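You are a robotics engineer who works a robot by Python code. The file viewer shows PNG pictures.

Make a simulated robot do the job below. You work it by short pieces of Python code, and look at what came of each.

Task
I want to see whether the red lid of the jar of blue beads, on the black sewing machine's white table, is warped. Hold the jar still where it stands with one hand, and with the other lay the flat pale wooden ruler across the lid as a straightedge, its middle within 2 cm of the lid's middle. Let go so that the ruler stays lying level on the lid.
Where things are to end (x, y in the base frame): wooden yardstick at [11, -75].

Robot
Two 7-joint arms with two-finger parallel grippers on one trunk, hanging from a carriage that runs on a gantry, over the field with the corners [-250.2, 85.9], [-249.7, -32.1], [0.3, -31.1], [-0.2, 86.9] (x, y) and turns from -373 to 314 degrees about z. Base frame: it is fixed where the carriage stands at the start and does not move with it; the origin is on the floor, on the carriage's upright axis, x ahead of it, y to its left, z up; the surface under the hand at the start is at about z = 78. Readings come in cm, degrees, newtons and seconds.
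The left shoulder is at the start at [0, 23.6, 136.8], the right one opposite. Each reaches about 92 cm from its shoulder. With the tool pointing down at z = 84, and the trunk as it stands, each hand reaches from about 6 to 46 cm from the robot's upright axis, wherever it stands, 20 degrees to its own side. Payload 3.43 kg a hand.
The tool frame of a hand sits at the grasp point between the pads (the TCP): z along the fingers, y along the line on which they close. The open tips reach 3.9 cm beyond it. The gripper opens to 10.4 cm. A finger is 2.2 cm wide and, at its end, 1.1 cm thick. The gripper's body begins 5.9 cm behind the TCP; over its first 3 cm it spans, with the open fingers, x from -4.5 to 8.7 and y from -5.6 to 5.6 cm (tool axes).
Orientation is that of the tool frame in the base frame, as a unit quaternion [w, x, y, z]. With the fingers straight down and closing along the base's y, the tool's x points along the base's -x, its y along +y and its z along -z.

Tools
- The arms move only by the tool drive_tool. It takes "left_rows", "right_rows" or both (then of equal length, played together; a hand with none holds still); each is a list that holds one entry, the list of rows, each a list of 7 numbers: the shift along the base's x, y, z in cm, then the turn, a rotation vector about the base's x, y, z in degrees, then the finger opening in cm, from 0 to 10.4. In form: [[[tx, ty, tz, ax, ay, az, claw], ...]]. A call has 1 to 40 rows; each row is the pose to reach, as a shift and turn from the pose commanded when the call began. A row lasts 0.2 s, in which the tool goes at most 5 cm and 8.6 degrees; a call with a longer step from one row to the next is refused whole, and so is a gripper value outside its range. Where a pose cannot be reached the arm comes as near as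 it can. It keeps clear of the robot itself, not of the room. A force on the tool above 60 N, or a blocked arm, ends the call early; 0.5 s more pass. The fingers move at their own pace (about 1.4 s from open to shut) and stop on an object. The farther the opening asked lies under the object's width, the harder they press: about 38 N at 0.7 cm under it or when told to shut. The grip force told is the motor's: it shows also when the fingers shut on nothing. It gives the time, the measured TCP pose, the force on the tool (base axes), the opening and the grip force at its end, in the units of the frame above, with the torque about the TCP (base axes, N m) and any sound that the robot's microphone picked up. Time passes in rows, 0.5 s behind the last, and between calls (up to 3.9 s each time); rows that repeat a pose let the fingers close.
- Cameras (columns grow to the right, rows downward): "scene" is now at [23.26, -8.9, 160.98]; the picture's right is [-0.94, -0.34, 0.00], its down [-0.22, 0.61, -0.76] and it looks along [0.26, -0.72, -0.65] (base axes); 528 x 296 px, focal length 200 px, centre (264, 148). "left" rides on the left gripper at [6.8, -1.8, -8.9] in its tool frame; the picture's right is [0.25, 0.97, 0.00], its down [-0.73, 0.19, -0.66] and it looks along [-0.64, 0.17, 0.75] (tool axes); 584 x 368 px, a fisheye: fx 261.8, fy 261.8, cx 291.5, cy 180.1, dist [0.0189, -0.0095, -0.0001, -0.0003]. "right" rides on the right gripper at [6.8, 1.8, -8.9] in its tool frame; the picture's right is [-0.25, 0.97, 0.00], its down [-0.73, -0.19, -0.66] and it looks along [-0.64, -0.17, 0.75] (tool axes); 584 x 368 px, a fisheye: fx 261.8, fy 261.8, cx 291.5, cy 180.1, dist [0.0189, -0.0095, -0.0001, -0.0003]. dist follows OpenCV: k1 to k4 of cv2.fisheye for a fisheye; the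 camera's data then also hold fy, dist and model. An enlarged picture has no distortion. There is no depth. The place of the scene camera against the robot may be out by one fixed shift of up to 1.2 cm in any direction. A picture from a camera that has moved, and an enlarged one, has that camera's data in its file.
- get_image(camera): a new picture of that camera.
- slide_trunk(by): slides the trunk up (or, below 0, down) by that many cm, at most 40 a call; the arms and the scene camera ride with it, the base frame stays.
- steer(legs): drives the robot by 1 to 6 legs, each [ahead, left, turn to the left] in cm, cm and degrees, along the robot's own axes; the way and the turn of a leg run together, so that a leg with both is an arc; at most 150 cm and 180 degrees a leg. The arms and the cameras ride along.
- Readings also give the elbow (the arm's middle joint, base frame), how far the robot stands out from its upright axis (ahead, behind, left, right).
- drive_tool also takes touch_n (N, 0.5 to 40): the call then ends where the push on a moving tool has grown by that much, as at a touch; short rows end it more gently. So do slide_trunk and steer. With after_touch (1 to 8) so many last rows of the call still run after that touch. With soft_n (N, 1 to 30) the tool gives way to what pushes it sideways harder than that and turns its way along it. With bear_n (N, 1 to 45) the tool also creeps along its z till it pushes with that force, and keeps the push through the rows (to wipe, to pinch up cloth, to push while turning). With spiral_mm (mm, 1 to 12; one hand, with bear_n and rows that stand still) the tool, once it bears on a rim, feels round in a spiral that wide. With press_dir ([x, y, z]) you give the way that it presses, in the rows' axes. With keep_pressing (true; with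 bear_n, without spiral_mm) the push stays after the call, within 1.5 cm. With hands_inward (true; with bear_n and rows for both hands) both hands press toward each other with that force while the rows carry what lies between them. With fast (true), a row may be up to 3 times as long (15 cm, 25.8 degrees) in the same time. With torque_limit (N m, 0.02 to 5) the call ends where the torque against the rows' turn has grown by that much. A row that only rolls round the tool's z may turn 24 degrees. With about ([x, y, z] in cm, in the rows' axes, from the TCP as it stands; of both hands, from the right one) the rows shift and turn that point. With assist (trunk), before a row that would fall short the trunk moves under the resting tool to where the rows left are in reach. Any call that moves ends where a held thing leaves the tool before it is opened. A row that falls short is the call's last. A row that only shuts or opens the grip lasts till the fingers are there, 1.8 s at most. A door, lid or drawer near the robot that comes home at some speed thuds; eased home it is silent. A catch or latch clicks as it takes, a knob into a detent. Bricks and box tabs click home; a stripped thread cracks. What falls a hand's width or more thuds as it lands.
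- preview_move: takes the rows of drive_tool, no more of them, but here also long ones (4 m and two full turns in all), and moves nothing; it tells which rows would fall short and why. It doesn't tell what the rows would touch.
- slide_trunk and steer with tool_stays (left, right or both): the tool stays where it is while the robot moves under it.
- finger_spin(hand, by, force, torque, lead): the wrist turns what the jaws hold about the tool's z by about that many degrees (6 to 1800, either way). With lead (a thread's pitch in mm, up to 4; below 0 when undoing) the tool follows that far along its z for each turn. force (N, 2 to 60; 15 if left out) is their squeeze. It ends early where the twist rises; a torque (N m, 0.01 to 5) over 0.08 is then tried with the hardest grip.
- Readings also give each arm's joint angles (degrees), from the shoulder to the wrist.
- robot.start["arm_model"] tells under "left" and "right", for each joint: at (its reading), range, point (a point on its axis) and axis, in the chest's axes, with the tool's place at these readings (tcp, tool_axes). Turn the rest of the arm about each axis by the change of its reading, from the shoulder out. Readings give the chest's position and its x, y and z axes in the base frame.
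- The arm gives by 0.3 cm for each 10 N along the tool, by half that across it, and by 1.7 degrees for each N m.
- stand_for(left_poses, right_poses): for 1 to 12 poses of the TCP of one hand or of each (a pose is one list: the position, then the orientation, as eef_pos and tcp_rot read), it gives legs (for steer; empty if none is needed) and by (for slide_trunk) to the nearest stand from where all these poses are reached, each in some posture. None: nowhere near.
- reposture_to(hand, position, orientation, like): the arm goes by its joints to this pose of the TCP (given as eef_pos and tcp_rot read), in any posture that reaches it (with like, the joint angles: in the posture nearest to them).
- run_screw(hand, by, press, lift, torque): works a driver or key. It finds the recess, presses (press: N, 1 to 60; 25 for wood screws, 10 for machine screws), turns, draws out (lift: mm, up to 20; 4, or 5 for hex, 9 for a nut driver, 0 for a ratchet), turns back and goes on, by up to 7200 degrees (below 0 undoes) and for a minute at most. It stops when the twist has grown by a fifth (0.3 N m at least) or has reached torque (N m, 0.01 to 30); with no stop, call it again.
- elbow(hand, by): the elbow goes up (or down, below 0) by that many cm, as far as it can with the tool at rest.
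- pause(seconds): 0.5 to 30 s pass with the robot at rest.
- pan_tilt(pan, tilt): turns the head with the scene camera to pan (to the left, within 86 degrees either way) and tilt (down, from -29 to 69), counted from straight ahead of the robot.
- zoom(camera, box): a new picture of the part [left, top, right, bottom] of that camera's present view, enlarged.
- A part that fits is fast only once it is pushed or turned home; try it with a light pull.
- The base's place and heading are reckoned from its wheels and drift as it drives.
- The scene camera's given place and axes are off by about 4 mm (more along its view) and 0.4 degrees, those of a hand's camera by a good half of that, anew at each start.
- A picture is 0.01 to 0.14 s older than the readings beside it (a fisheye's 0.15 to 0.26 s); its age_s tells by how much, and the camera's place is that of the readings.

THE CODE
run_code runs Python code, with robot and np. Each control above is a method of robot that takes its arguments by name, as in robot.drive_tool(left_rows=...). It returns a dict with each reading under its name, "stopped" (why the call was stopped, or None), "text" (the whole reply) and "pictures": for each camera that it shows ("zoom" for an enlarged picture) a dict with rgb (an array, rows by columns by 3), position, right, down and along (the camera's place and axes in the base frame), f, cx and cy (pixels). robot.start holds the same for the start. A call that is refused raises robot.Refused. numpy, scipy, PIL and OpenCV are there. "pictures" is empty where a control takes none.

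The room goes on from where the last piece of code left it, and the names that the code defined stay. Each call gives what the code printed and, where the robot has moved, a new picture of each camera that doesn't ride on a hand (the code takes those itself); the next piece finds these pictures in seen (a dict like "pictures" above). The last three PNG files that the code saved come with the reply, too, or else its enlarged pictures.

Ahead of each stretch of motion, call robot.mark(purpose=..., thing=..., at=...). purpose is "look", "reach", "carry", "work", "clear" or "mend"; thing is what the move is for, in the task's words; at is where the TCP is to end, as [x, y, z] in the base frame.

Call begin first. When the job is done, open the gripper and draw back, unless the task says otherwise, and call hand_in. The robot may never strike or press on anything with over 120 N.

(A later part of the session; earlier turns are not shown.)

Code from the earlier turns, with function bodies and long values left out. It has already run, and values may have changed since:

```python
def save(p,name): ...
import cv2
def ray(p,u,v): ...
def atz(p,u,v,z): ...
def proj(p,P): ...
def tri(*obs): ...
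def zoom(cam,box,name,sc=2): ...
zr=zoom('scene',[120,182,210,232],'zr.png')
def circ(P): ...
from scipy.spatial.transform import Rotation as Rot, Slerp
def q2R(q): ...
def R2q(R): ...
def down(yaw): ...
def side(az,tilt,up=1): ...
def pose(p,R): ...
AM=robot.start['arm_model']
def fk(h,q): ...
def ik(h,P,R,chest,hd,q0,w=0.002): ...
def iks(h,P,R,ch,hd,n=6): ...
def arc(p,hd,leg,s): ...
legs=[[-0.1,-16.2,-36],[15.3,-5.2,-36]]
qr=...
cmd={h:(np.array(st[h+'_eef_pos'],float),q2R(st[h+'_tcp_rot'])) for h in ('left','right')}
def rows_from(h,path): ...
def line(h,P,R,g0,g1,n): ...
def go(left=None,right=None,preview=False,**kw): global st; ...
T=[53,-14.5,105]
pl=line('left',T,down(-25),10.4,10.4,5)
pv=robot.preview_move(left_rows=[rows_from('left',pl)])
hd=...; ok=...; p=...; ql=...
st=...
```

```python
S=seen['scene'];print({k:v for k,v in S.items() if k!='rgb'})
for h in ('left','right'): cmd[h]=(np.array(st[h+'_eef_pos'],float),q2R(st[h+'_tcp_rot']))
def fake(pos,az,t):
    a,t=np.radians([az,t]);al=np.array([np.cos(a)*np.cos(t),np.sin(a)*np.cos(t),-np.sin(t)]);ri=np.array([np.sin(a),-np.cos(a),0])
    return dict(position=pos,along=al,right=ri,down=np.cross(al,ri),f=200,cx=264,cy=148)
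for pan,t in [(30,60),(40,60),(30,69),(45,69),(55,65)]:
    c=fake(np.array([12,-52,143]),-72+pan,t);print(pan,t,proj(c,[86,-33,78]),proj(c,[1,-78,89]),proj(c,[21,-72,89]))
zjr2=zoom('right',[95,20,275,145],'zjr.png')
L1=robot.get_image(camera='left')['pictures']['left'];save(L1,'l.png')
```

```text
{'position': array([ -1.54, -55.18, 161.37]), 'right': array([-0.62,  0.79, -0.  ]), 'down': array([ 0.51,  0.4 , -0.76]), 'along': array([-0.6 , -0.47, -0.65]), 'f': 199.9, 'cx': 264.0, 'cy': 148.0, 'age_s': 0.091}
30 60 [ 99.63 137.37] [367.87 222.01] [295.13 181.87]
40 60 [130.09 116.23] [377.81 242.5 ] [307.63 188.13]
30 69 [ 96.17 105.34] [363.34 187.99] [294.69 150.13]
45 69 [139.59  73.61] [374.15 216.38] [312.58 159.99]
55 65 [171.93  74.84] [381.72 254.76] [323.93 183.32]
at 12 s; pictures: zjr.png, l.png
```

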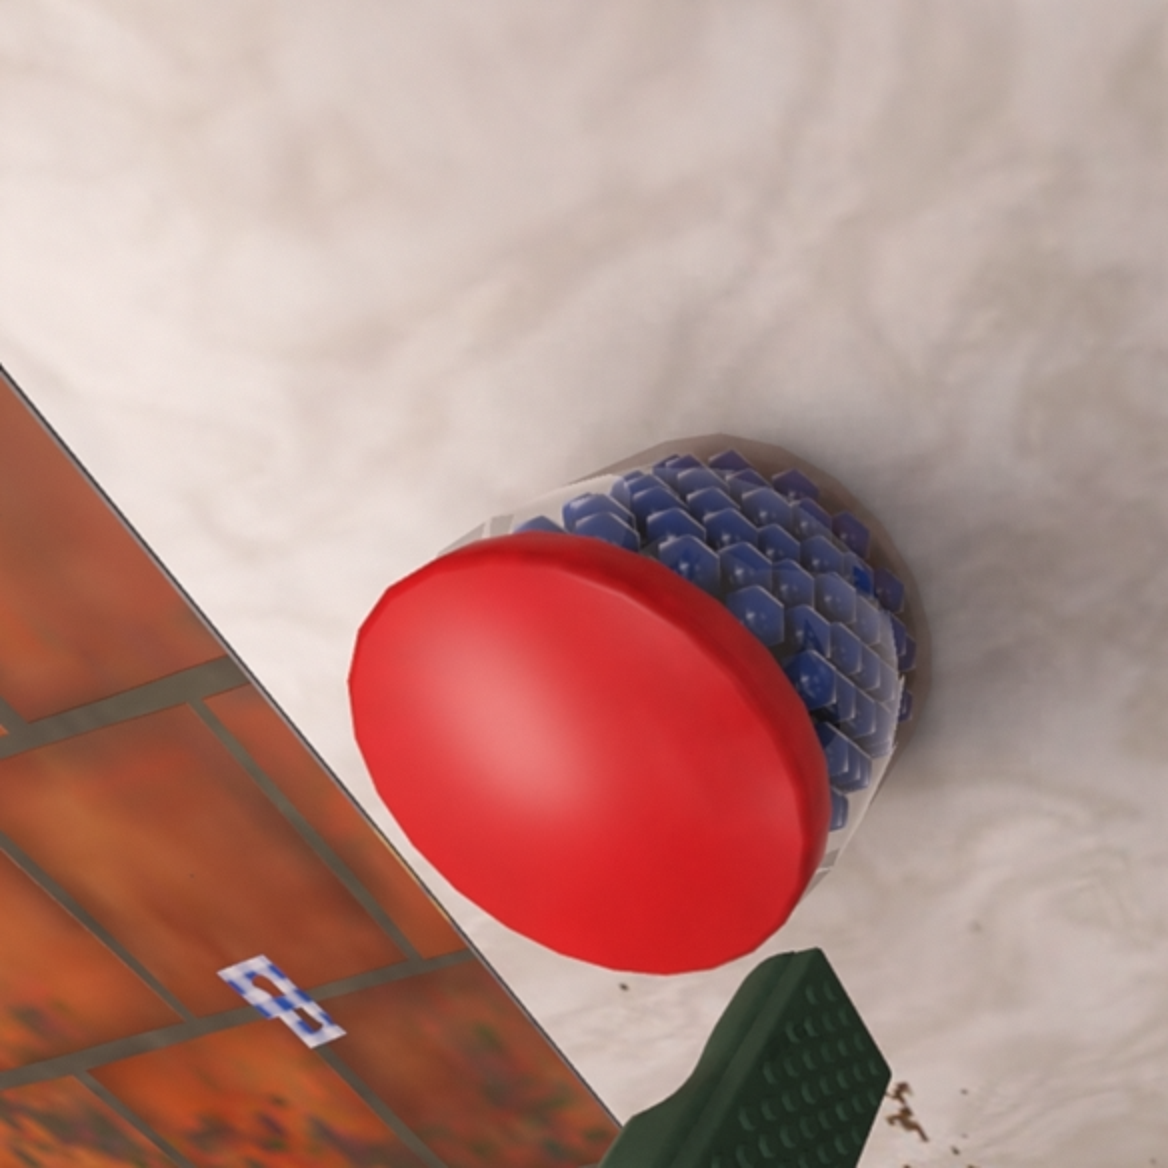

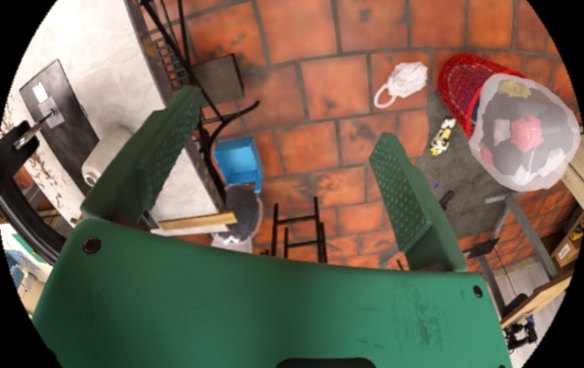

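```python
robot.mark(purpose='look',thing='ruler and jar on the white table',at=[float(v) for v in cmd['left'][0]])
st=robot.pan_tilt(pan=28,tilt=64)
S=robot.get_image(camera='scene')['pictures']['scene'];print({k:v for k,v in S.items() if k!='rgb'})
def zat(cam,P,w,name,sc=2):
    p=robot.get_image(camera=cam)['pictures'][cam];u,v=proj(p,P);H,W=p['rgb'].shape[:2];hh=w*H/W
    return zoom(cam,[max(0,u-w/2),max(0,v-hh/2),min(W,u+w/2),min(H,v+hh/2)],name,sc)
zr2=zat('scene',[85.8,-43.2,78.5],90,'zr.png')
zrl=zat('left',[85.8,-42,78.5],110,'zl.png')
J=np.array([11.2,-74.8,0]);Rj=side(-70,15);zj_=Rj.as_matrix()[:,2]
pl=line('left',[83,-37.5,105],down(-87.6),10.4,6,17)
pr=line('right',np.array([11.2,-74.8,84])-10.5*zj_+[0,0,16],Rj,10.4,10.4,17)
print(pr[-1][0]);print(go(left=pl,right=pr,preview=True))
ch=np.array(st['chest position']);ql=np.array(st['left_joint angles']);qr=np.array(st['right_joint angles'])
for a,b in list(zip(pl,pr))[::2]:
    ql,e1,_=ik('left',a[0],a[1],ch,-72,ql);qr,e2,pt=ik('right',b[0],b[1],ch,-72,qr);print(ql.round(),round(e1,2),qr.round(),round(e2,2),pt[3].round(),pt[5].round())
```

```text
{'position': array([ 10.76, -54.  , 157.97]), 'right': array([-0.69, -0.72,  0.  ]), 'down': array([-0.65,  0.62, -0.44]), 'along': array([ 0.32, -0.3 , -0.9 ]), 'f': 199.9, 'cx': 264.0, 'cy': 148.0, 'age_s': 0.072}
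[  7.73 -65.27 102.72]
every row is in reach
[ 86. -48.  70.  95. 109. 160.  68.] 0.0 [-38. -16.  49.  81. 115. 151.  80.] 0.0 [-17. -42. 110.] [ 13. -62. 122.]
[ 82. -43.  71.  89. 109. 160.  67.] 0.0 [-41. -18.  51.  81. 109. 148.  74.] 0.0 [-17. -41. 110.] [ 14. -60. 122.]
[ 77. -35.  70.  82. 110. 159.  65.] 0.0 [-45. -22.  53.  82. 103. 142.  68.] 0.0 [-18. -40. 110.] [ 15. -56. 121.]
[ 72. -25.  68.  73. 112. 157.  63.] 0.0 [-50. -26.  52.  85.  98. 132.  63.] 0.0 [-20. -39. 110.] [ 14. -53. 119.]
[ 67. -12.  63.  64. 115. 154.  61.] 0.0 [-54. -32.  50.  90.  96. 118.  60.] 0.0 [-23. -38. 109.] [ 12. -49. 117.]
[ 64.   1.  56.  55. 120. 148.  59.] 0.0 [-56. -39.  47.  95.  95. 103.  59.] 0.0 [-27. -36. 109.] [  9. -47. 114.]
[ 61.  14.  48.  47. 125. 142.  59.] 0.0 [-57. -45.  44. 100.  94.  86.  58.] 0.0 [-31. -35. 109.] [  6. -46. 111.]
[ 60.  25.  40.  41. 129. 136.  58.] 0.0 [-55. -50.  41. 103.  94.  72.  59.] 0.0 [-33. -34. 110.] [  3. -45. 109.]
[ 59.  33.  35.  36. 132. 131.  58.] 0.0 [-53. -53.  40. 105.  94.  62.  59.] 0.0 [-35. -33. 111.] [  1. -46. 108.]
at 14 s; pictures: scene, zr.png, zl.png
```

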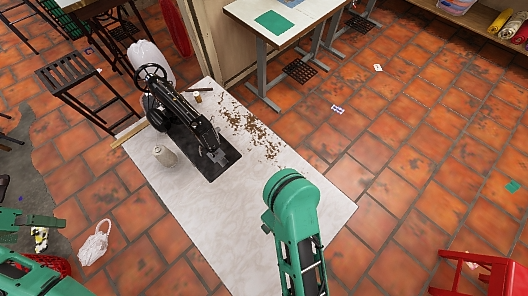

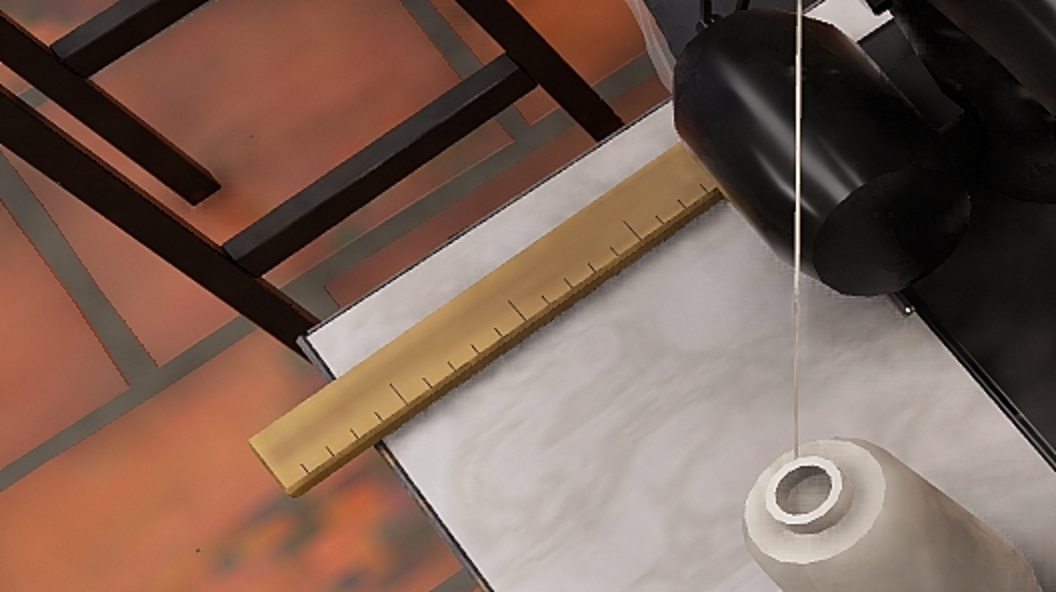

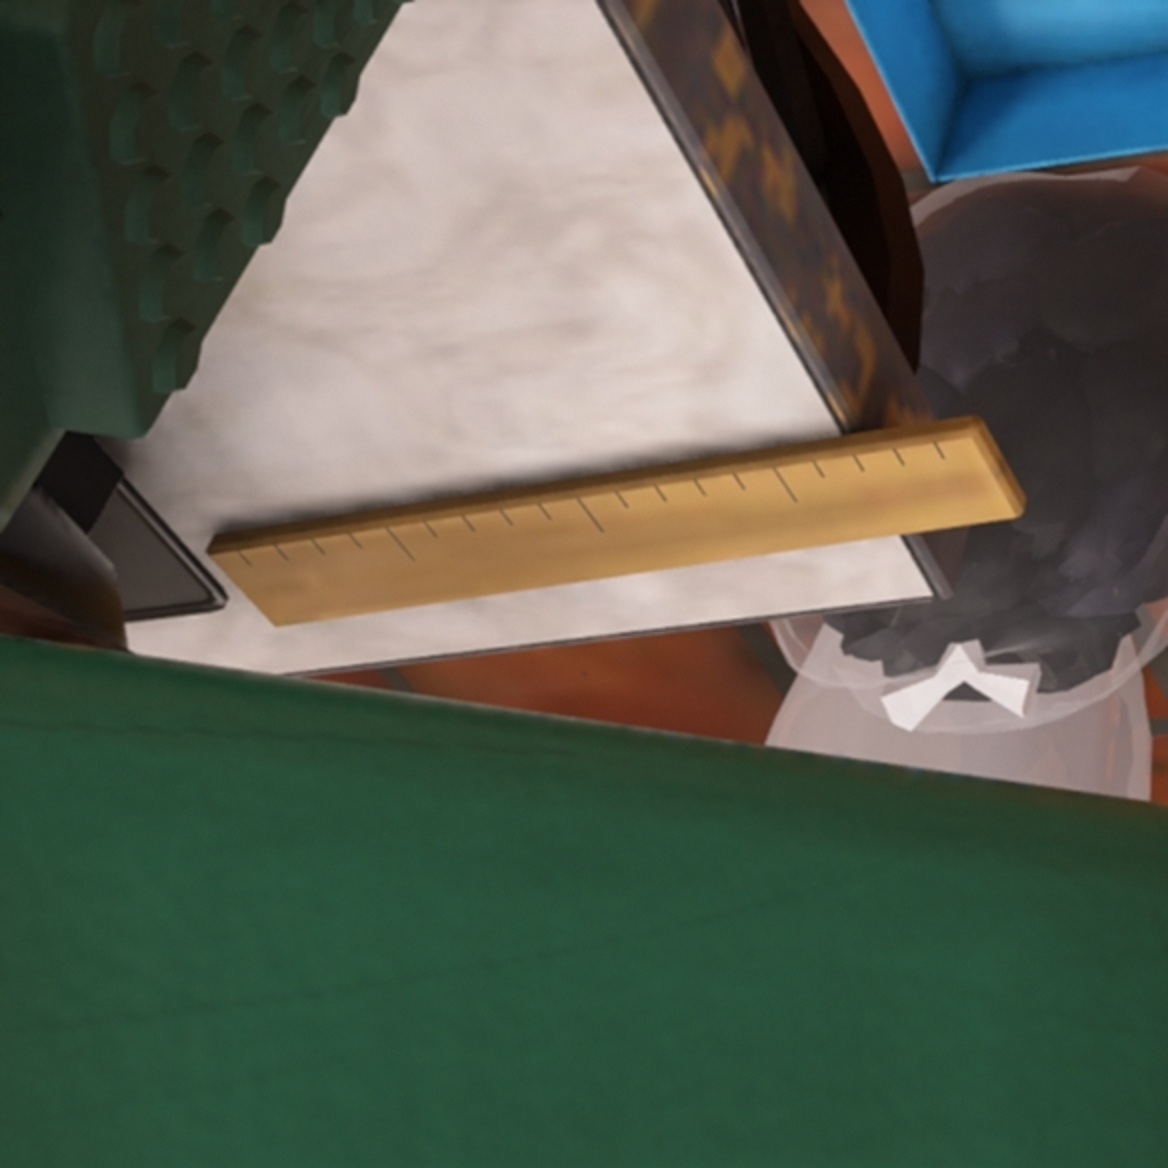

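```python
print([atz(zrl,u,v,78.6) for u,v in [(208,551),(277,626),(1019,516),(971,429)]])
print([atz(zr2,u,v,78.6) for u,v in [(248,441),(287,487)]])
print(tri((zrl,1019,516),(zr2,248,441),(zr,307,514)),tri((zrl,971,429),(zr2,287,487),(zr,376,537)))
pl=line('left',[84.8,-39,105],down(-87.6),10.4,6,17)
pv=go(left=pl,right=pr,preview=True);print(pv)
if pv.startswith('every'):
    robot.mark(purpose='reach',thing='wooden ruler (left hand) and jar of blue beads (right hand)',at=[84.8,-39,105])
    print(go(left=pl,right=pr))
    L2=robot.get_image(camera='left')['pictures']['left'];save(L2,'l.png')
    R2=robot.get_image(camera='right')['pictures']['right'];save(R2,'r.png')
    zj2=zat('scene',[11.2,-73,87],90,'zj.png')
```

```text
[array([ 83.78, -52.32,  78.6 ]), array([ 86.81, -52.25,  78.6 ]), array([ 86.13, -32.54,  78.6 ]), array([ 82.97, -32.63,  78.6 ])]
[array([ 87.27, -32.45,  78.6 ]), array([ 84.41, -32.63,  78.6 ])]
(array([ 86.62, -32.71,  78.8 ]), [np.float64(0.477468725647895), np.float64(0.3631738356940583), np.float64(0.25928523443582496)]) (array([ 83.63, -32.89,  78.75]), [np.float64(0.5764404151384885), np.float64(0.48570674512092316), np.float64(0.2565545479348149)])
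every row is in reach
Traceback (most recent call last):
  File "code12", line 9, in <module>
    print(go(left=pl,right=pr))
          ~~^^^^^^^^^^^^^^^^^^
  File "code8", line 18, in go
    st=robot.drive_tool(**a,**kw)
Refused: row 6 steps farther than a row can; nothing moved
at 14 s; pictures: scene
```

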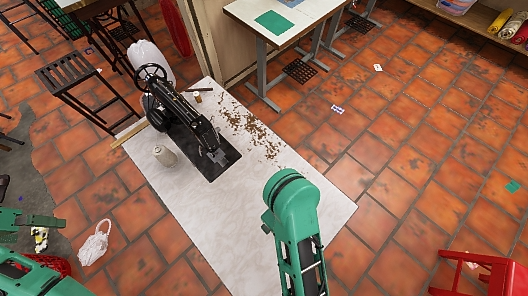

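```python
print(np.degrees((Rj*cmd['right'][1].inv()).magnitude()))
pl=line('left',[84.8,-39,105],down(-87.8),10.4,6,21)
pr=line('right',np.array([11.2,-74.8,84])-10.5*zj_+[0,0,16],Rj,10.4,10.4,21)
robot.mark(purpose='reach',thing='wooden ruler (left hand) and jar of blue beads (right hand)',at=[84.8,-39,105])
print(go(left=pl,right=pr))
L2=robot.get_image(camera='left')['pictures']['left'];save(L2,'l.png')
R2=robot.get_image(camera='right')['pictures']['right'];save(R2,'r.png')
zj2=zat('scene',[11.2,-73,87],90,'zj.png')
```

```text
126.03168192936623
time_s: 19.1
left_eef_pos: [84.63, -39.0, 104.93]
left_tcp_rot: [0.001, 0.693, 0.721, 0.0]
left_force: [-0.7, 0.6, -0.2]
left_torque: [0.04, 0.0, 0.0]
left_width: 6.02
left_grasp_force: 0.1
left_joint angles: [57.6, 40.0, 29.8, 31.0, 135.9, 125.6, 62.5]
left_elbow: [48.18, -29.66, 123.08]
right_eef_pos: [7.84, -65.25, 102.81]
right_tcp_rot: [0.35, 0.65, -0.455, 0.498]
right_force: [-0.1, 0.1, 0.0]
right_torque: [-0.02, 0.0, -0.01]
right_width: 10.42
right_grasp_force: 0.1
right_joint angles: [-52.8, -49.3, 34.4, 107.5, 94.1, 62.6, 58.1]
right_elbow: [-34.68, -33.53, 110.55]
left joints allow a turn about the tool's z of: [240.0, -110.0]
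right joints allow a turn about the tool's z of: [120.0, -230.0]
trunk travel left (down, up): [-38.5, 25.5]
robot x, y, heading: [-0.14, -30.17, -72.1]
stands out: [40.5, 16.0, 84.1, 42.4]
chest position: [-0.3, -30.28, 137.67]
chest axes: [[0.3111, -0.9504, 0.0], [0.9504, 0.3111, 0.0], [0.0, 0.0, 1.0]]
head pan, tilt: [28.0, 64.1]
at 19 s; pictures: scene, l.png, r.png, zj.png
```

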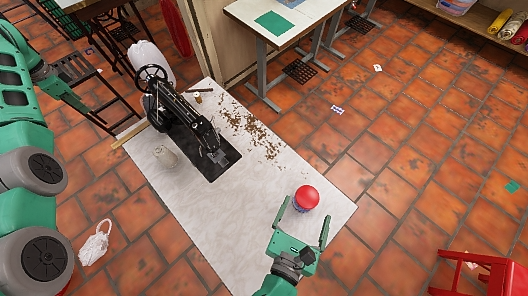

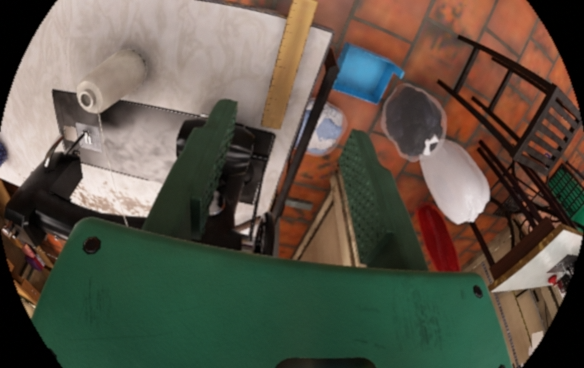

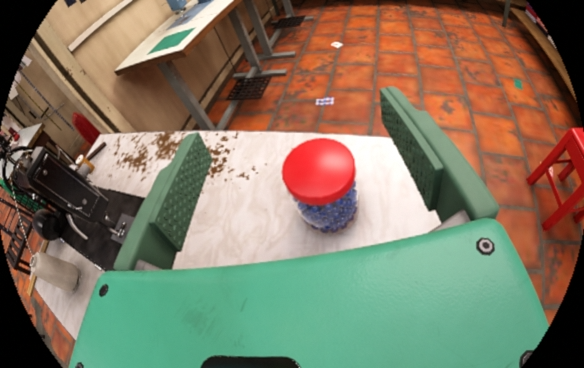

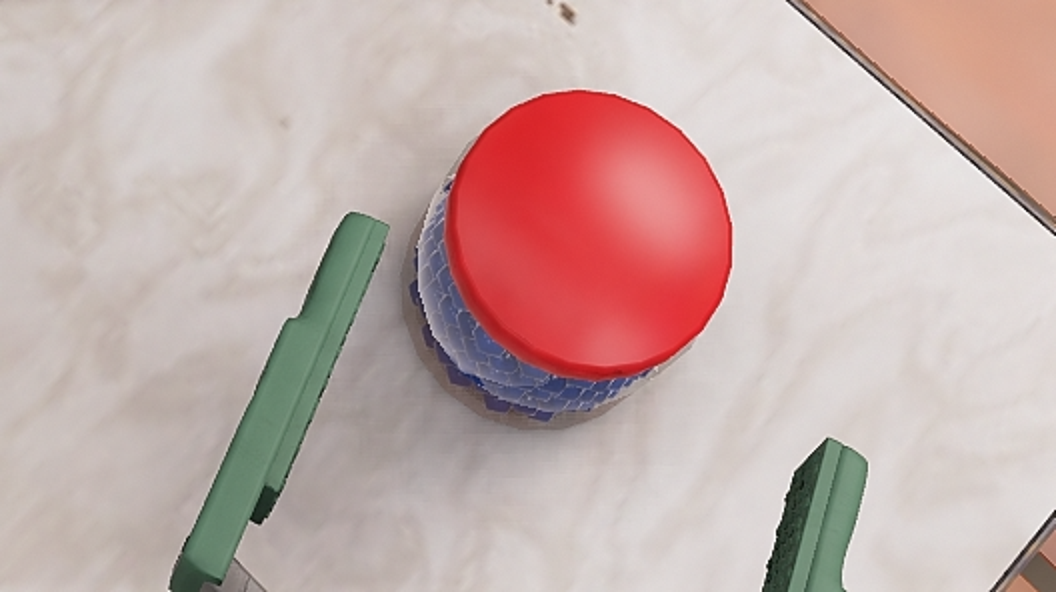

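```python
zjr3=zat('right',[11.2,-74.8,85],170,'zjr.png',2)
zrl2=zat('left',[85.3,-44,78.6],230,'zl.png',2)
def redc(p):
    a=p['rgb'].astype(float);m=((a[...,0]>110)&(a[...,0]>1.45*a[...,1])&(a[...,2]>0.85*a[...,1]-4)).astype(np.uint8)
    m=cv2.morphologyEx(m,cv2.MORPH_OPEN,np.ones((7,7)))
    c=max(cv2.findContours(m,cv2.RETR_EXTERNAL,cv2.CHAIN_APPROX_NONE)[0],key=cv2.contourArea)
    return cv2.convexHull(c)[:,0,:].astype(float)
def lidfit(p,z):
    P=np.array([atz(p,u,v,z) for u,v in redc(p)]);c,_=circ(P)
    d=(P[:,:2]-c[:2]);d/=np.linalg.norm(d,axis=1)[:,None];w=p['position'][:2]-P[:,:2]
    k=(d*w).sum(1)<0
    return circ(P[k])
for z in (88,88.5,89,89.5): print(z,[lidfit(p,z) for p in (zjr2,zjr3,zj2)])
```

```text
88 [(array([ 11.58, -75.5 ,   4.2 ]), np.float64(0.02278460752283884)), (array([ 11.44, -75.33,   4.19]), np.float64(0.02236401477995642)), (array([ 11.24, -75.61,   4.21]), np.float64(0.016799613358739585))]
88.5 [(array([ 11.45, -75.16,   4.1 ]), np.float64(0.02224875126573167)), (array([ 11.28, -74.99,   4.1 ]), np.float64(0.021889194950391655)), (array([ 11.24, -75.46,   4.18]), np.float64(0.01668024705262816))]
89 [(array([ 11.33, -74.81,   4.  ]), np.float64(0.021712895028115575)), (array([ 11.12, -74.66,   4.01]), np.float64(0.02141437509753974)), (array([ 11.23, -75.3 ,   4.15]), np.float64(0.01656088074227302))]
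89.5 [(array([ 11.2 , -74.47,   3.9 ]), np.float64(0.02117703877785493)), (array([ 10.96, -74.32,   3.92]), np.float64(0.020939555251149766)), (array([ 11.23, -75.15,   4.12]), np.float64(0.0164415144490766))]
at 19 s; pictures: zjr.png, zl.png
```

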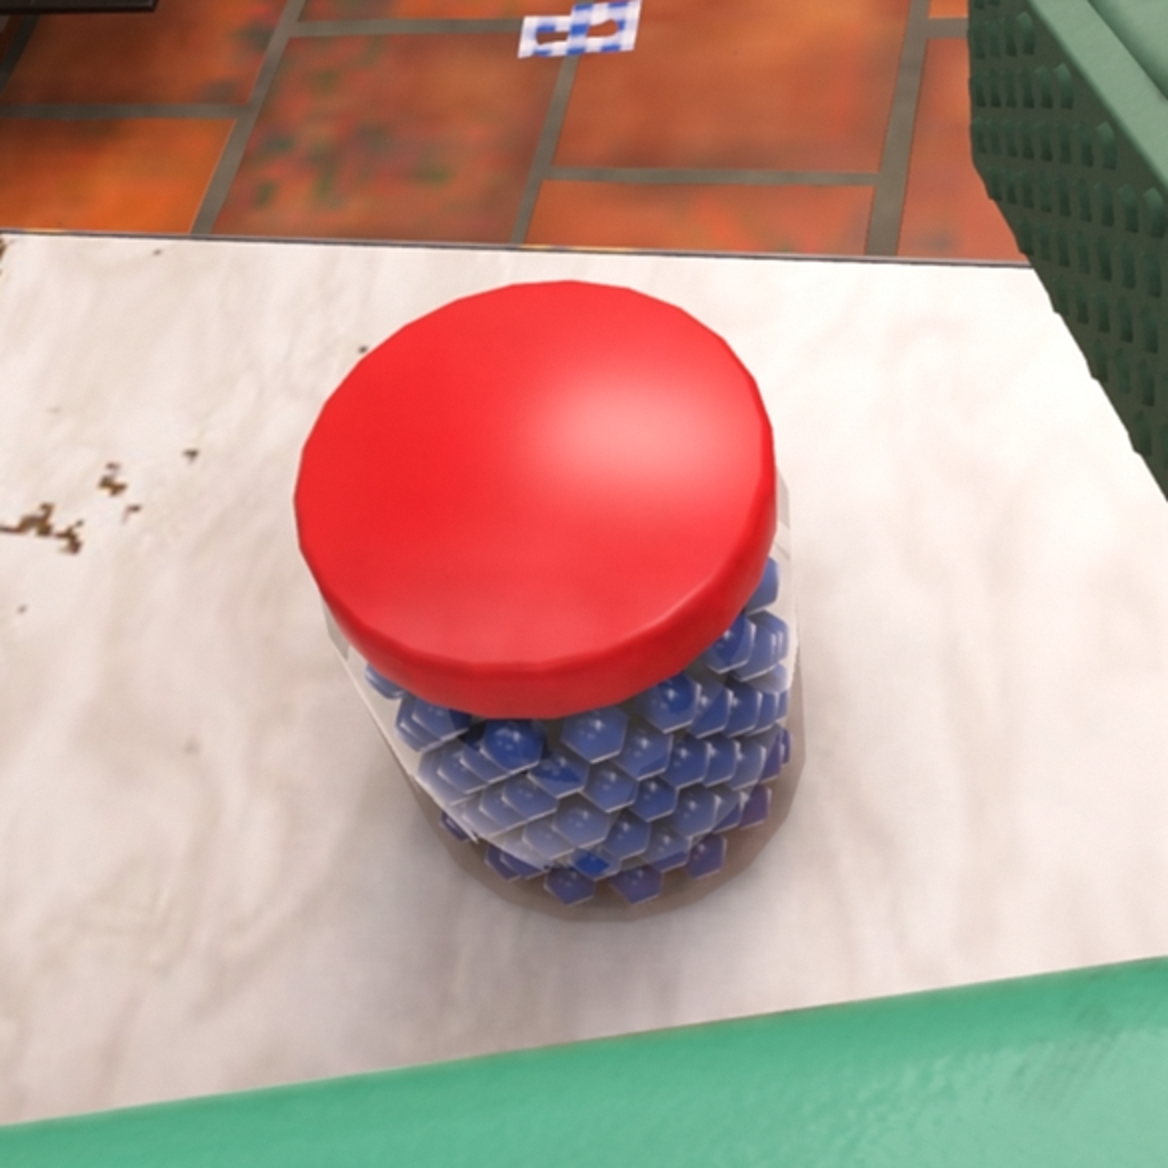

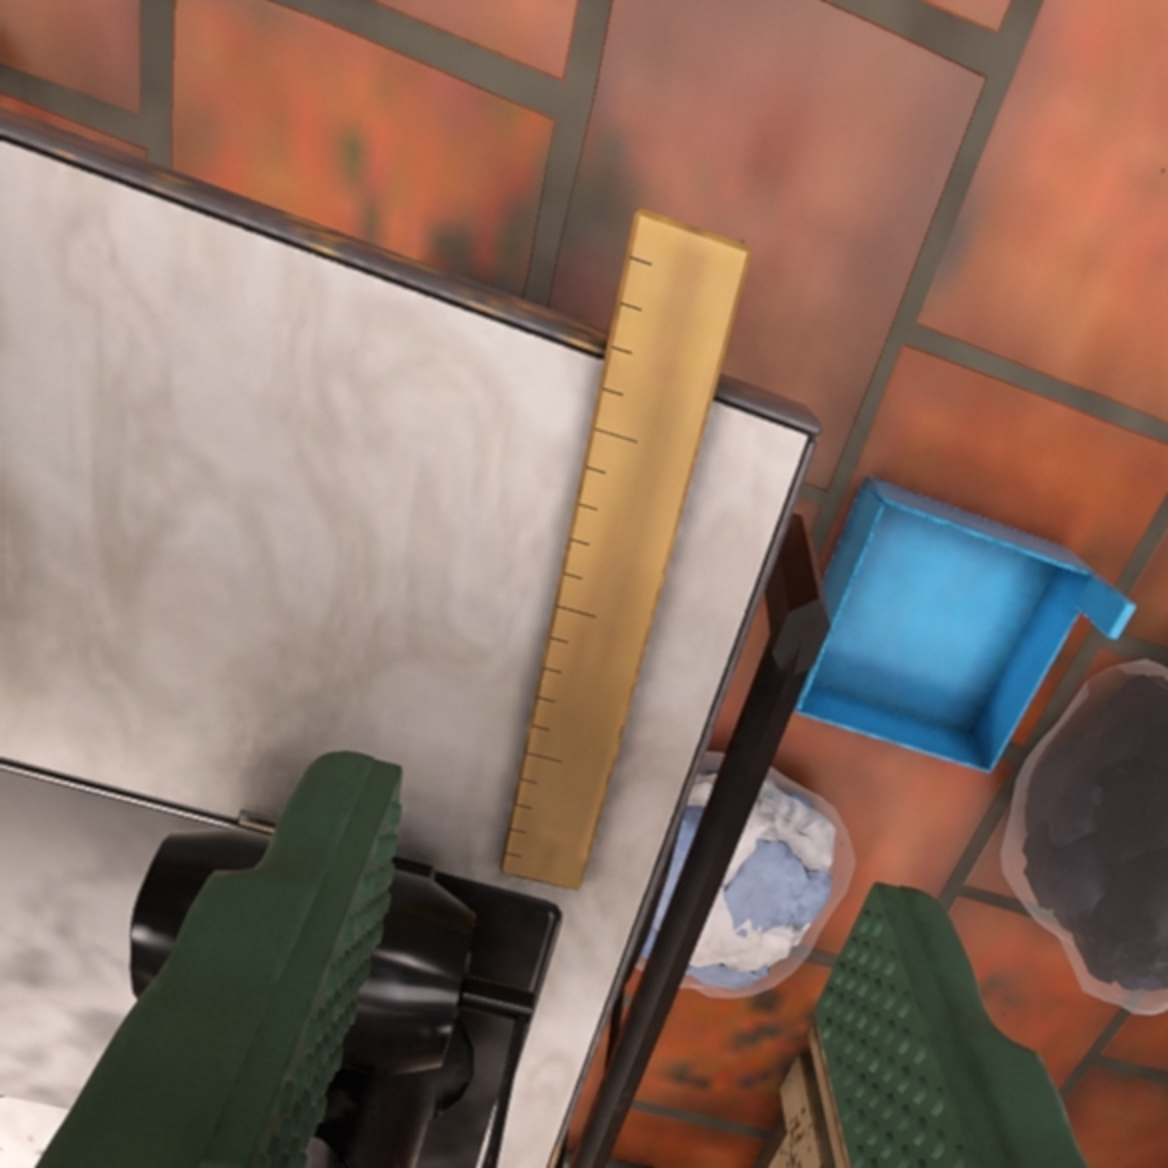

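```python
cs=[(637,213),(748,250),(578,889),(502,872)]
for z in (78.5,78.8,79.1):
    C=np.array([atz(zrl2,u,v,z) for u,v in cs]);print(z,C.mean(0),np.linalg.norm(C[0]-C[3]),np.linalg.norm(C[1]-C[2]),np.linalg.norm(C[0]-C[1]),np.degrees(np.arctan2(*(C[2]+C[3]-C[0]-C[1])[[1,0]])))
for a,b in zip(cs,[(971,429),(1019,516),(277,626),(208,551)]): print(tri((zrl2,*a),(zrl,*b)))
robot.mark(purpose='reach',thing='wooden ruler (left hand) and jar of blue beads (right hand)',at=[84.7,-39,88.4])
st=robot.slide_trunk(by=-16.5);print(st['text'])
for h in ('left','right'): cmd[h]=(np.array(st[h+'_eef_pos'],float),q2R(st[h+'_tcp_rot']))
zrl3=zat('left',[85.1,-43,78.6],300,'zl.png',2)
R3=robot.get_image(camera='right')['pictures']['right'];save(R3,'r.png')
zjr4=zat('right',[11.2,-74.8,85],300,'zjr.png',2)
```

```text
78.5 [ 85.1 -42.6  78.5] 19.76861908053004 19.773411035339354 3.027371457743231 -87.58812070883833
78.8 [ 85.08 -42.51  78.8 ] 19.60104107193556 19.60579240548341 3.0017085180053624 -87.58812070883833
79.1 [ 85.05 -42.43  79.1 ] 19.433463063341055 19.438173775627476 2.976045578267495 -87.58812070883832
(array([ 83.18, -32.77,  78.38]), [np.float64(0.02892140934687188), np.float64(0.028921409346863224)])
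(array([ 86.21, -32.62,  78.52]), [np.float64(0.03545292051088938), np.float64(0.03545292051089278)])
(array([ 87.  , -52.44,  78.43]), [np.float64(0.00471804822438389), np.float64(0.0047180482243914445)])
(array([ 84.05, -52.62,  78.35]), [np.float64(0.014048199633782068), np.float64(0.01404819963376865)])
time_s: 21.7
left_eef_pos: [84.68, -39.08, 88.62]
left_tcp_rot: [0.002, 0.693, 0.721, 0.0]
left_force: [-0.1, 0.7, -0.1]
left_torque: [0.05, -0.02, 0.0]
left_width: 6.02
left_grasp_force: 0.1
left_joint angles: [57.6, 39.9, 29.9, 31.0, 135.9, 125.6, 62.5]
left_elbow: [48.12, -29.72, 106.63]
right_eef_pos: [7.81, -65.29, 86.32]
right_tcp_rot: [0.349, 0.65, -0.455, 0.498]
right_force: [0.0, -0.5, 0.3]
right_torque: [0.0, 0.01, 0.0]
right_width: 10.42
right_grasp_force: 0.1
right_joint angles: [-52.7, -49.0, 33.8, 107.7, 94.1, 62.5, 58.1]
right_elbow: [-34.85, -33.65, 93.83]
trunk travel left (down, up): [-22.4, 41.6]
robot x, y, heading: [-0.14, -30.17, -72.1]
stands out: [40.5, 16.0, 84.1, 42.3]
chest position: [-0.31, -30.2, 121.32]
chest axes: [[0.3111, -0.9504, 0.0], [0.9504, 0.3111, 0.0], [0.0, 0.0, 1.0]]
head pan, tilt: [28.0, 64.1]
at 22 s; pictures: scene, zl.png, r.png, zjr.png
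```

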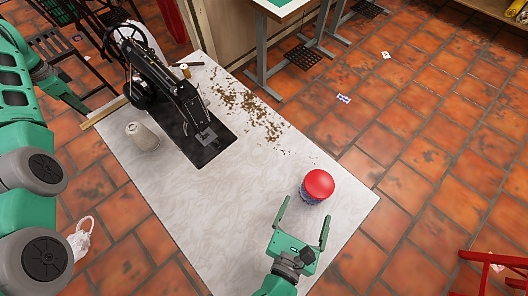

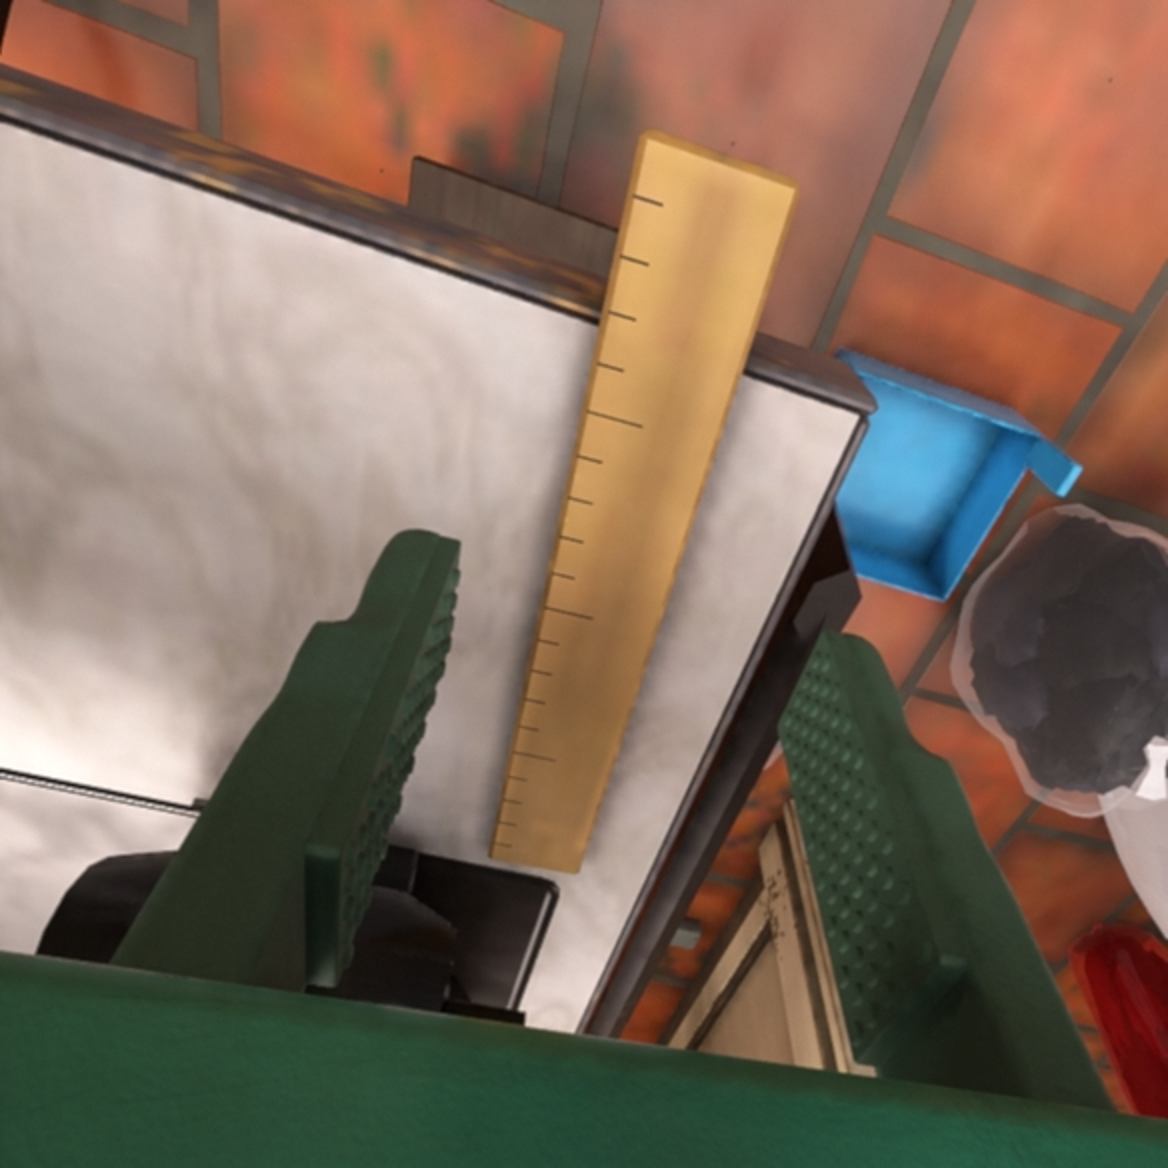

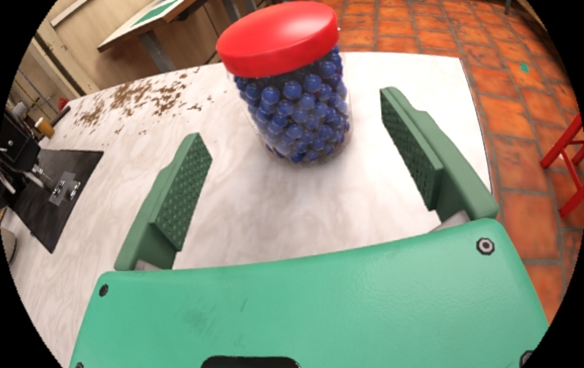

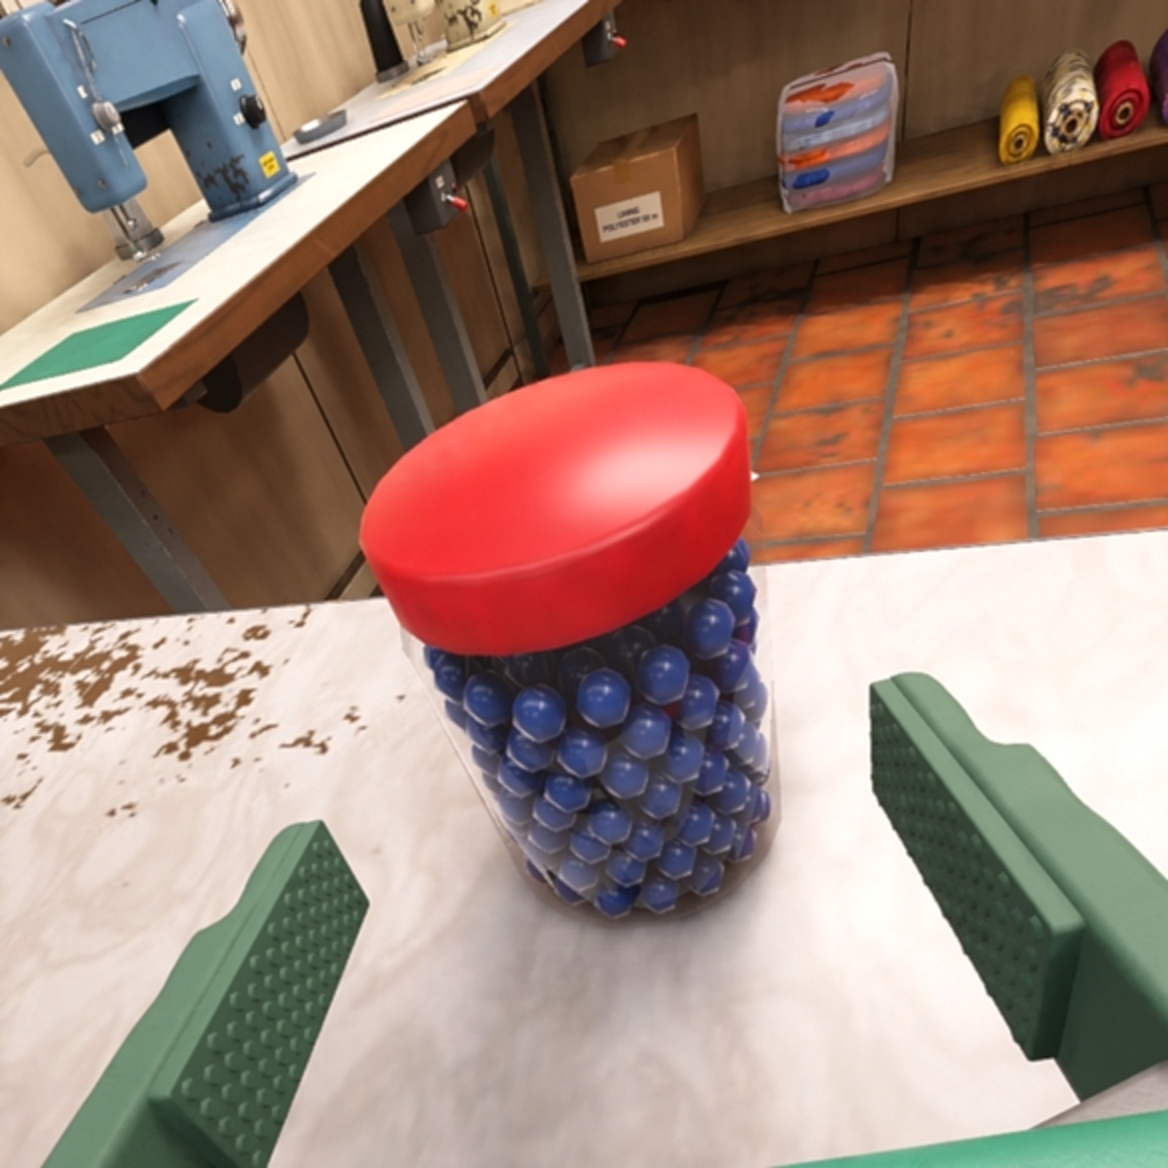

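```python
cs3=[(643,136),(796,189),(578,873),(490,856)]
for a,b,c in zip(cs,[(971,429),(1019,516),(277,626),(208,551)],cs3): print(tri((zrl2,*a),(zrl,*b),(zrl3,*c)))
print('table corner',tri((zrl2,808,436),(zrl,933,596),(zrl3,860,415)))
for z in (78.2,78.4,78.6):
    C=np.array([atz(zrl3,u,v,z) for u,v in cs3]);print(z,C.mean(0),np.linalg.norm(C[0]-C[3]),np.linalg.norm(C[1]-C[2]),np.linalg.norm(C[0]-C[1]),np.degrees(np.arctan2(*(C[2]+C[3]-C[0]-C[1])[[1,0]])), 'ticks',np.linalg.norm(atz(zrl3,641,426,z)-atz(zrl3,555,760,z)),atz(zrl3,592,618,z))
for z in (88,88.2,88.4,88.6): print(z,[lidfit(p,z)[0] for p in (zjr2,zjr3,zj2)],circ([atz(zjr4,u,v,z) for u,v in [(361,527),(378,485),(432,433),(500,396),(575,371),(650,361),(700,369),(735,393),(400,572),(450,579),(530,567),(620,537),(690,490),(735,440)]]))
# jar side silhouettes: tangent planes
def tang(p,a):
    o,d=ray(p,*a);n=np.array([-d[1],d[0]]);n/=np.linalg.norm(n);return n@(o[:2]-np.array([11.35,-75.2]))
print([tang(zjr4,a) for a in [(405,652),(470,775),(765,570),(780,770)]],[tang(zjr3,a) for a in [(330,640),(790,500),(805,730)]])
# fingers in tool frame
def intool(h,p,u,v,xt):
    o,d=ray(p,u,v);P,R=cmd[h];o=R.inv().apply(o-P);d=R.inv().apply(d);return o+d*(xt-o[2])/d[2]
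print(intool('right',zjr4,321,821,3.9),intool('right',zjr4,871,684,3.9),intool('left',zrl3,460,541,3.9),intool('left',zrl3,826,630,3.9))
zs3=zat('scene',[85,-40,80],90,'zr.png')
```

```text
(array([ 83.09, -32.74,  78.46]), [np.float64(0.09575045782911522), np.float64(0.04319704722999882), np.float64(0.09959544073683037)])
(array([ 86.12, -32.6 ,  78.57]), [np.float64(0.08199652004876344), np.float64(0.06460751467798051), np.float64(0.10601657425614612)])
(array([ 86.92, -52.39,  78.48]), [np.float64(0.0755102116254386), np.float64(0.024584241779686503), np.float64(0.0947494705820516)])
(array([ 83.91, -52.51,  78.45]), [np.float64(0.145755458680937), np.float64(0.03689725285225463), np.float64(0.16899564018428076)])
table corner (array([ 89.43, -36.07,  77.92]), [np.float64(0.09700002904264053), np.float64(0.046388435889313615), np.float64(0.12281353516427082)])
78.2 [ 84.93 -42.67  78.2 ] 19.976286508298124 20.028396799598905 3.0773120268080514 -87.75485645346015 ticks 10.208604085310483 [ 84.72 -42.76  78.2 ]
78.4 [ 84.91 -42.56  78.4 ] 19.770345410274434 19.82191848207725 3.045587160552291 -87.75485645346018 ticks 10.103360744224807 [ 84.7  -42.65  78.4 ]
78.6 [ 84.88 -42.45  78.6 ] 19.564404312250744 19.615440164555633 3.0138622942965445 -87.75485645346018 ticks 9.998117403139139 [ 84.68 -42.54  78.6 ]
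88 [array([ 11.58, -75.5 ,   4.2 ]), array([ 11.44, -75.33,   4.19]), array([ 11.24, -75.61,   4.21])] (array([ 12.02, -76.36,   4.41]), np.float64(0.09042932194677))
88.2 [array([ 11.53, -75.36,   4.16]), array([ 11.37, -75.2 ,   4.15]), array([ 11.24, -75.55,   4.2 ])] (array([ 11.8 , -75.88,   4.29]), np.float64(0.08788201713189192))
88.4 [array([ 11.48, -75.23,   4.12]), array([ 11.31, -75.06,   4.12]), array([ 11.24, -75.49,   4.18])] (array([ 11.57, -75.41,   4.16]), np.float64(0.08533471236426671))
88.6 [array([ 11.43, -75.09,   4.08]), array([ 11.25, -74.93,   4.08]), array([ 11.24, -75.43,   4.17])] (array([ 11.34, -74.93,   4.04]), np.float64(0.08278740750439617))
[np.float64(4.4453051072876635), np.float64(4.426581964018548), np.float64(-4.208945106038543), np.float64(-4.264166221277679)] [np.float64(4.395365358095459), np.float64(-4.33342073666053), np.float64(-4.358748829526911)]
[ 0.9  -5.45  3.9 ] [0.93 4.97 3.9 ] [ 0.77 -3.15  3.9 ] [0.78 3.47 3.9 ]
at 22 s; pictures: zr.png
```

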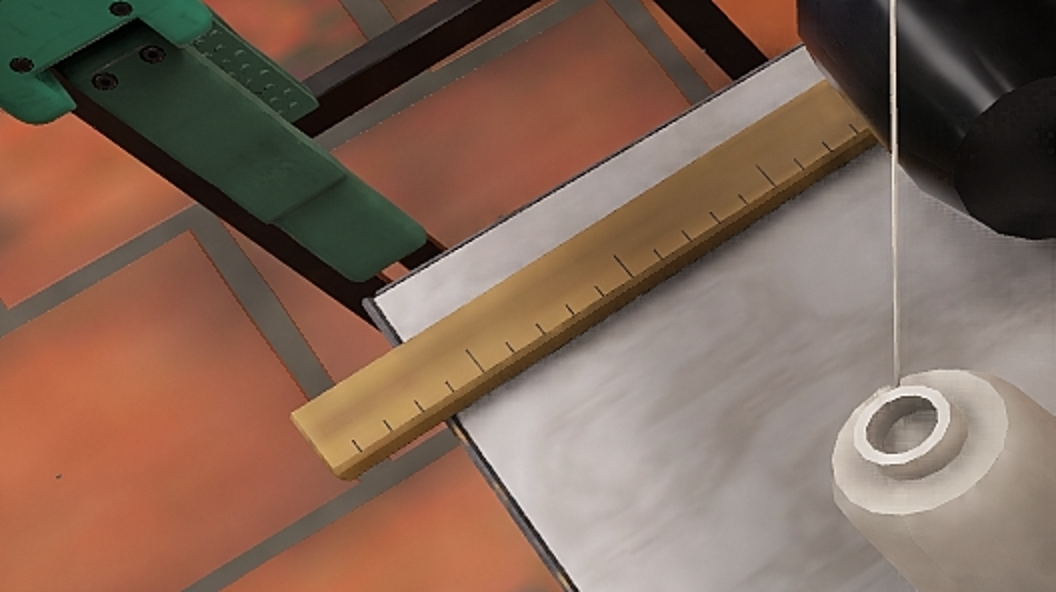

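```python
from scipy.interpolate import PchipInterpolator, CubicSpline
J=np.array([11.2,-75.25,83.7])
pr=line('right',J-0.8*zj_,Rj,10.4,10.4,8)
pl=line('left',[84.65,-39.05,82.5],down(-87.75),6,4.6,8)
print(go(left=pl,right=pr,preview=True))
def carry(P0,Pe,yawe,g,n=36):
    W=np.array([[*P0,-87.75],[P0[0]-0.3,P0[1]+0.3,P0[2]+3.5,-87.75],[78,-35.5,92,-92],[63,-35,94.5,-108],[48,-41,94.5,-126],[35,-55,95,-143],[23,-68,96,-156],[Pe[0]+1.5,Pe[1]+1,Pe[2]+1.6,yawe],[*Pe,yawe]])
    s=np.r_[0,np.cumsum(np.linalg.norm(np.diff(W[:,:3],axis=0),axis=1))];f=PchipInterpolator(s/s[-1],W);out=[]
    for i in range(1,n+1):
        t=i/n;w=f(min(1,0.2*t+0.8*(3*t*t-2*t**3)));out.append((w[:3],down(w[3]),g))
    return out
pc=carry([84.65,-39.05,82],[14.5,-74.05,94],-160,4)
print(go(left=[(np.array([84.65,-39.05,81.5]),down(-87.75),4)]+pc,preview=True))
ch=np.array(st['chest position']);ql=np.array(st['left_joint angles'])
for P,R,g in pc[::3]+[pc[-1]]:
    ql,e1,pt=ik('left',P,R,ch,-72,ql);print(P.round(1),'far end',(P+R.apply([-13.5,0,4])).round(1),ql.round(),round(e1,2),pt[3].round())
```

```text
every row is in reach
every row is in reach
[ 84.6 -39.   82.7] far end [ 85.2 -52.5  78.7] [ 58.  41.  23.  30. 142. 115.  68.] 0.0 [ 48. -30. 105.]
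[ 84.1 -38.5  86.4] far end [ 84.6 -52.   82.4] [ 58.  37.  30.  32. 137. 123.  64.] 0.0 [ 47. -29. 106.]
[ 79.9 -36.   91.1] far end [ 79.7 -49.5  87.1] [ 59.  21.  50.  37. 127. 138.  49.] 0.0 [ 44. -28. 104.]
[ 72.6 -35.2  93.4] far end [ 70.9 -48.6  89.4] [ 58.  -2.  73.  43. 118. 150.  35.] 0.0 [ 38. -27. 103.]
[ 62.8 -35.   94.5] far end [ 58.5 -47.8  90.5] [ 55. -34.  93.  57. 113. 157.  21.] 0.0 [ 29. -25. 103.]
[ 52.7 -38.2  94.5] far end [ 46.  -49.9  90.5] [ 45. -58.  95.  80. 109. 160.  15.] 0.0 [ 21. -22. 102.]
[ 44.1 -44.2  94.6] far end [ 35.3 -54.4  90.6] [ 28. -66.  91.  92. 107. 163.  20.] 0.0 [ 19. -20. 102.]
[ 37.2 -52.5  94.9] far end [ 26.8 -61.1  90.9] [  9. -60.  94.  84. 106. 164.  28.] 0.0 [ 21. -21. 102.]
[ 30.6 -60.   95.4] far end [ 19.1 -67.1  91.4] [ -5. -46.  95.  69. 106. 164.  34.] 0.08 [ 23. -26. 102.]
[ 24.7 -66.4  96. ] far end [ 12.5 -72.2  92. ] [-15. -28.  91.  55. 106. 164.  38.] 0.0 [ 23. -31. 103.]
[ 19.2 -70.9  95.9] far end [  6.6 -75.8  91.9] [-21. -12.  81.  49. 107. 162.  42.] 0.0 [ 21. -36. 103.]
[ 15.5 -73.4  95.3] far end [  2.8 -78.   91.3] [-25.  -3.  73.  47. 110. 160.  47.] 0.0 [ 20. -38. 103.]
[ 14.5 -74.   94. ] far end [  1.8 -78.7  90. ] [-26.  -1.  68.  49. 112. 157.  51.] 0.0 [ 20. -39. 102.]
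at 22 s; pictures: scene
```

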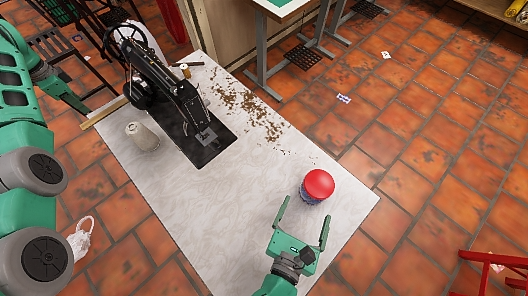

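```python
robot.mark(purpose='reach',thing='jar of blue beads (right hand) and wooden ruler (left hand)',at=[float(v) for v in pr[-1][0]])
print(go(left=pl,right=pr))
R4=robot.get_image(camera='right')['pictures']['right'];save(R4,'r.png')
zrl4=zat('left',[85,-41,78.6],200,'zl.png',2)
zj4=zat('scene',[10,-71,87],130,'zj.png')
```

```text
time_s: 24.3
left_eef_pos: [84.78, -38.96, 82.47]
left_tcp_rot: [0.0, 0.694, 0.72, 0.0]
left_force: [0.9, 0.1, -1.1]
left_torque: [-0.02, 0.0, 0.02]
left_width: 4.48
left_grasp_force: 0.1
left_joint angles: [57.5, 41.1, 22.1, 31.0, 141.6, 115.3, 68.2]
left_elbow: [48.03, -29.56, 105.29]
right_eef_pos: [11.09, -74.64, 83.9]
right_tcp_rot: [0.35, 0.65, -0.456, 0.497]
right_force: [-0.3, -0.5, -0.2]
right_torque: [-0.02, -0.01, -0.02]
right_width: 10.42
right_grasp_force: 0.0
right_joint angles: [-38.7, -35.0, 33.6, 93.7, 104.4, 47.1, 55.2]
right_elbow: [-27.69, -34.49, 91.76]
left joints allow a turn about the tool's z of: [240.0, -100.0]
right joints allow a turn about the tool's z of: [120.0, -250.0]
trunk travel left (down, up): [-22.4, 41.6]
robot x, y, heading: [-0.14, -30.17, -72.1]
stands out: [49.8, 16.2, 84.1, 38.0]
chest position: [-0.31, -30.2, 121.31]
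chest axes: [[0.3111, -0.9504, 0.0001], [0.9504, 0.3111, 0.0], [0.0, 0.0001, 1.0]]
head pan, tilt: [28.0, 64.1]
at 24 s; pictures: scene, r.png, zl.png, zj.png
```

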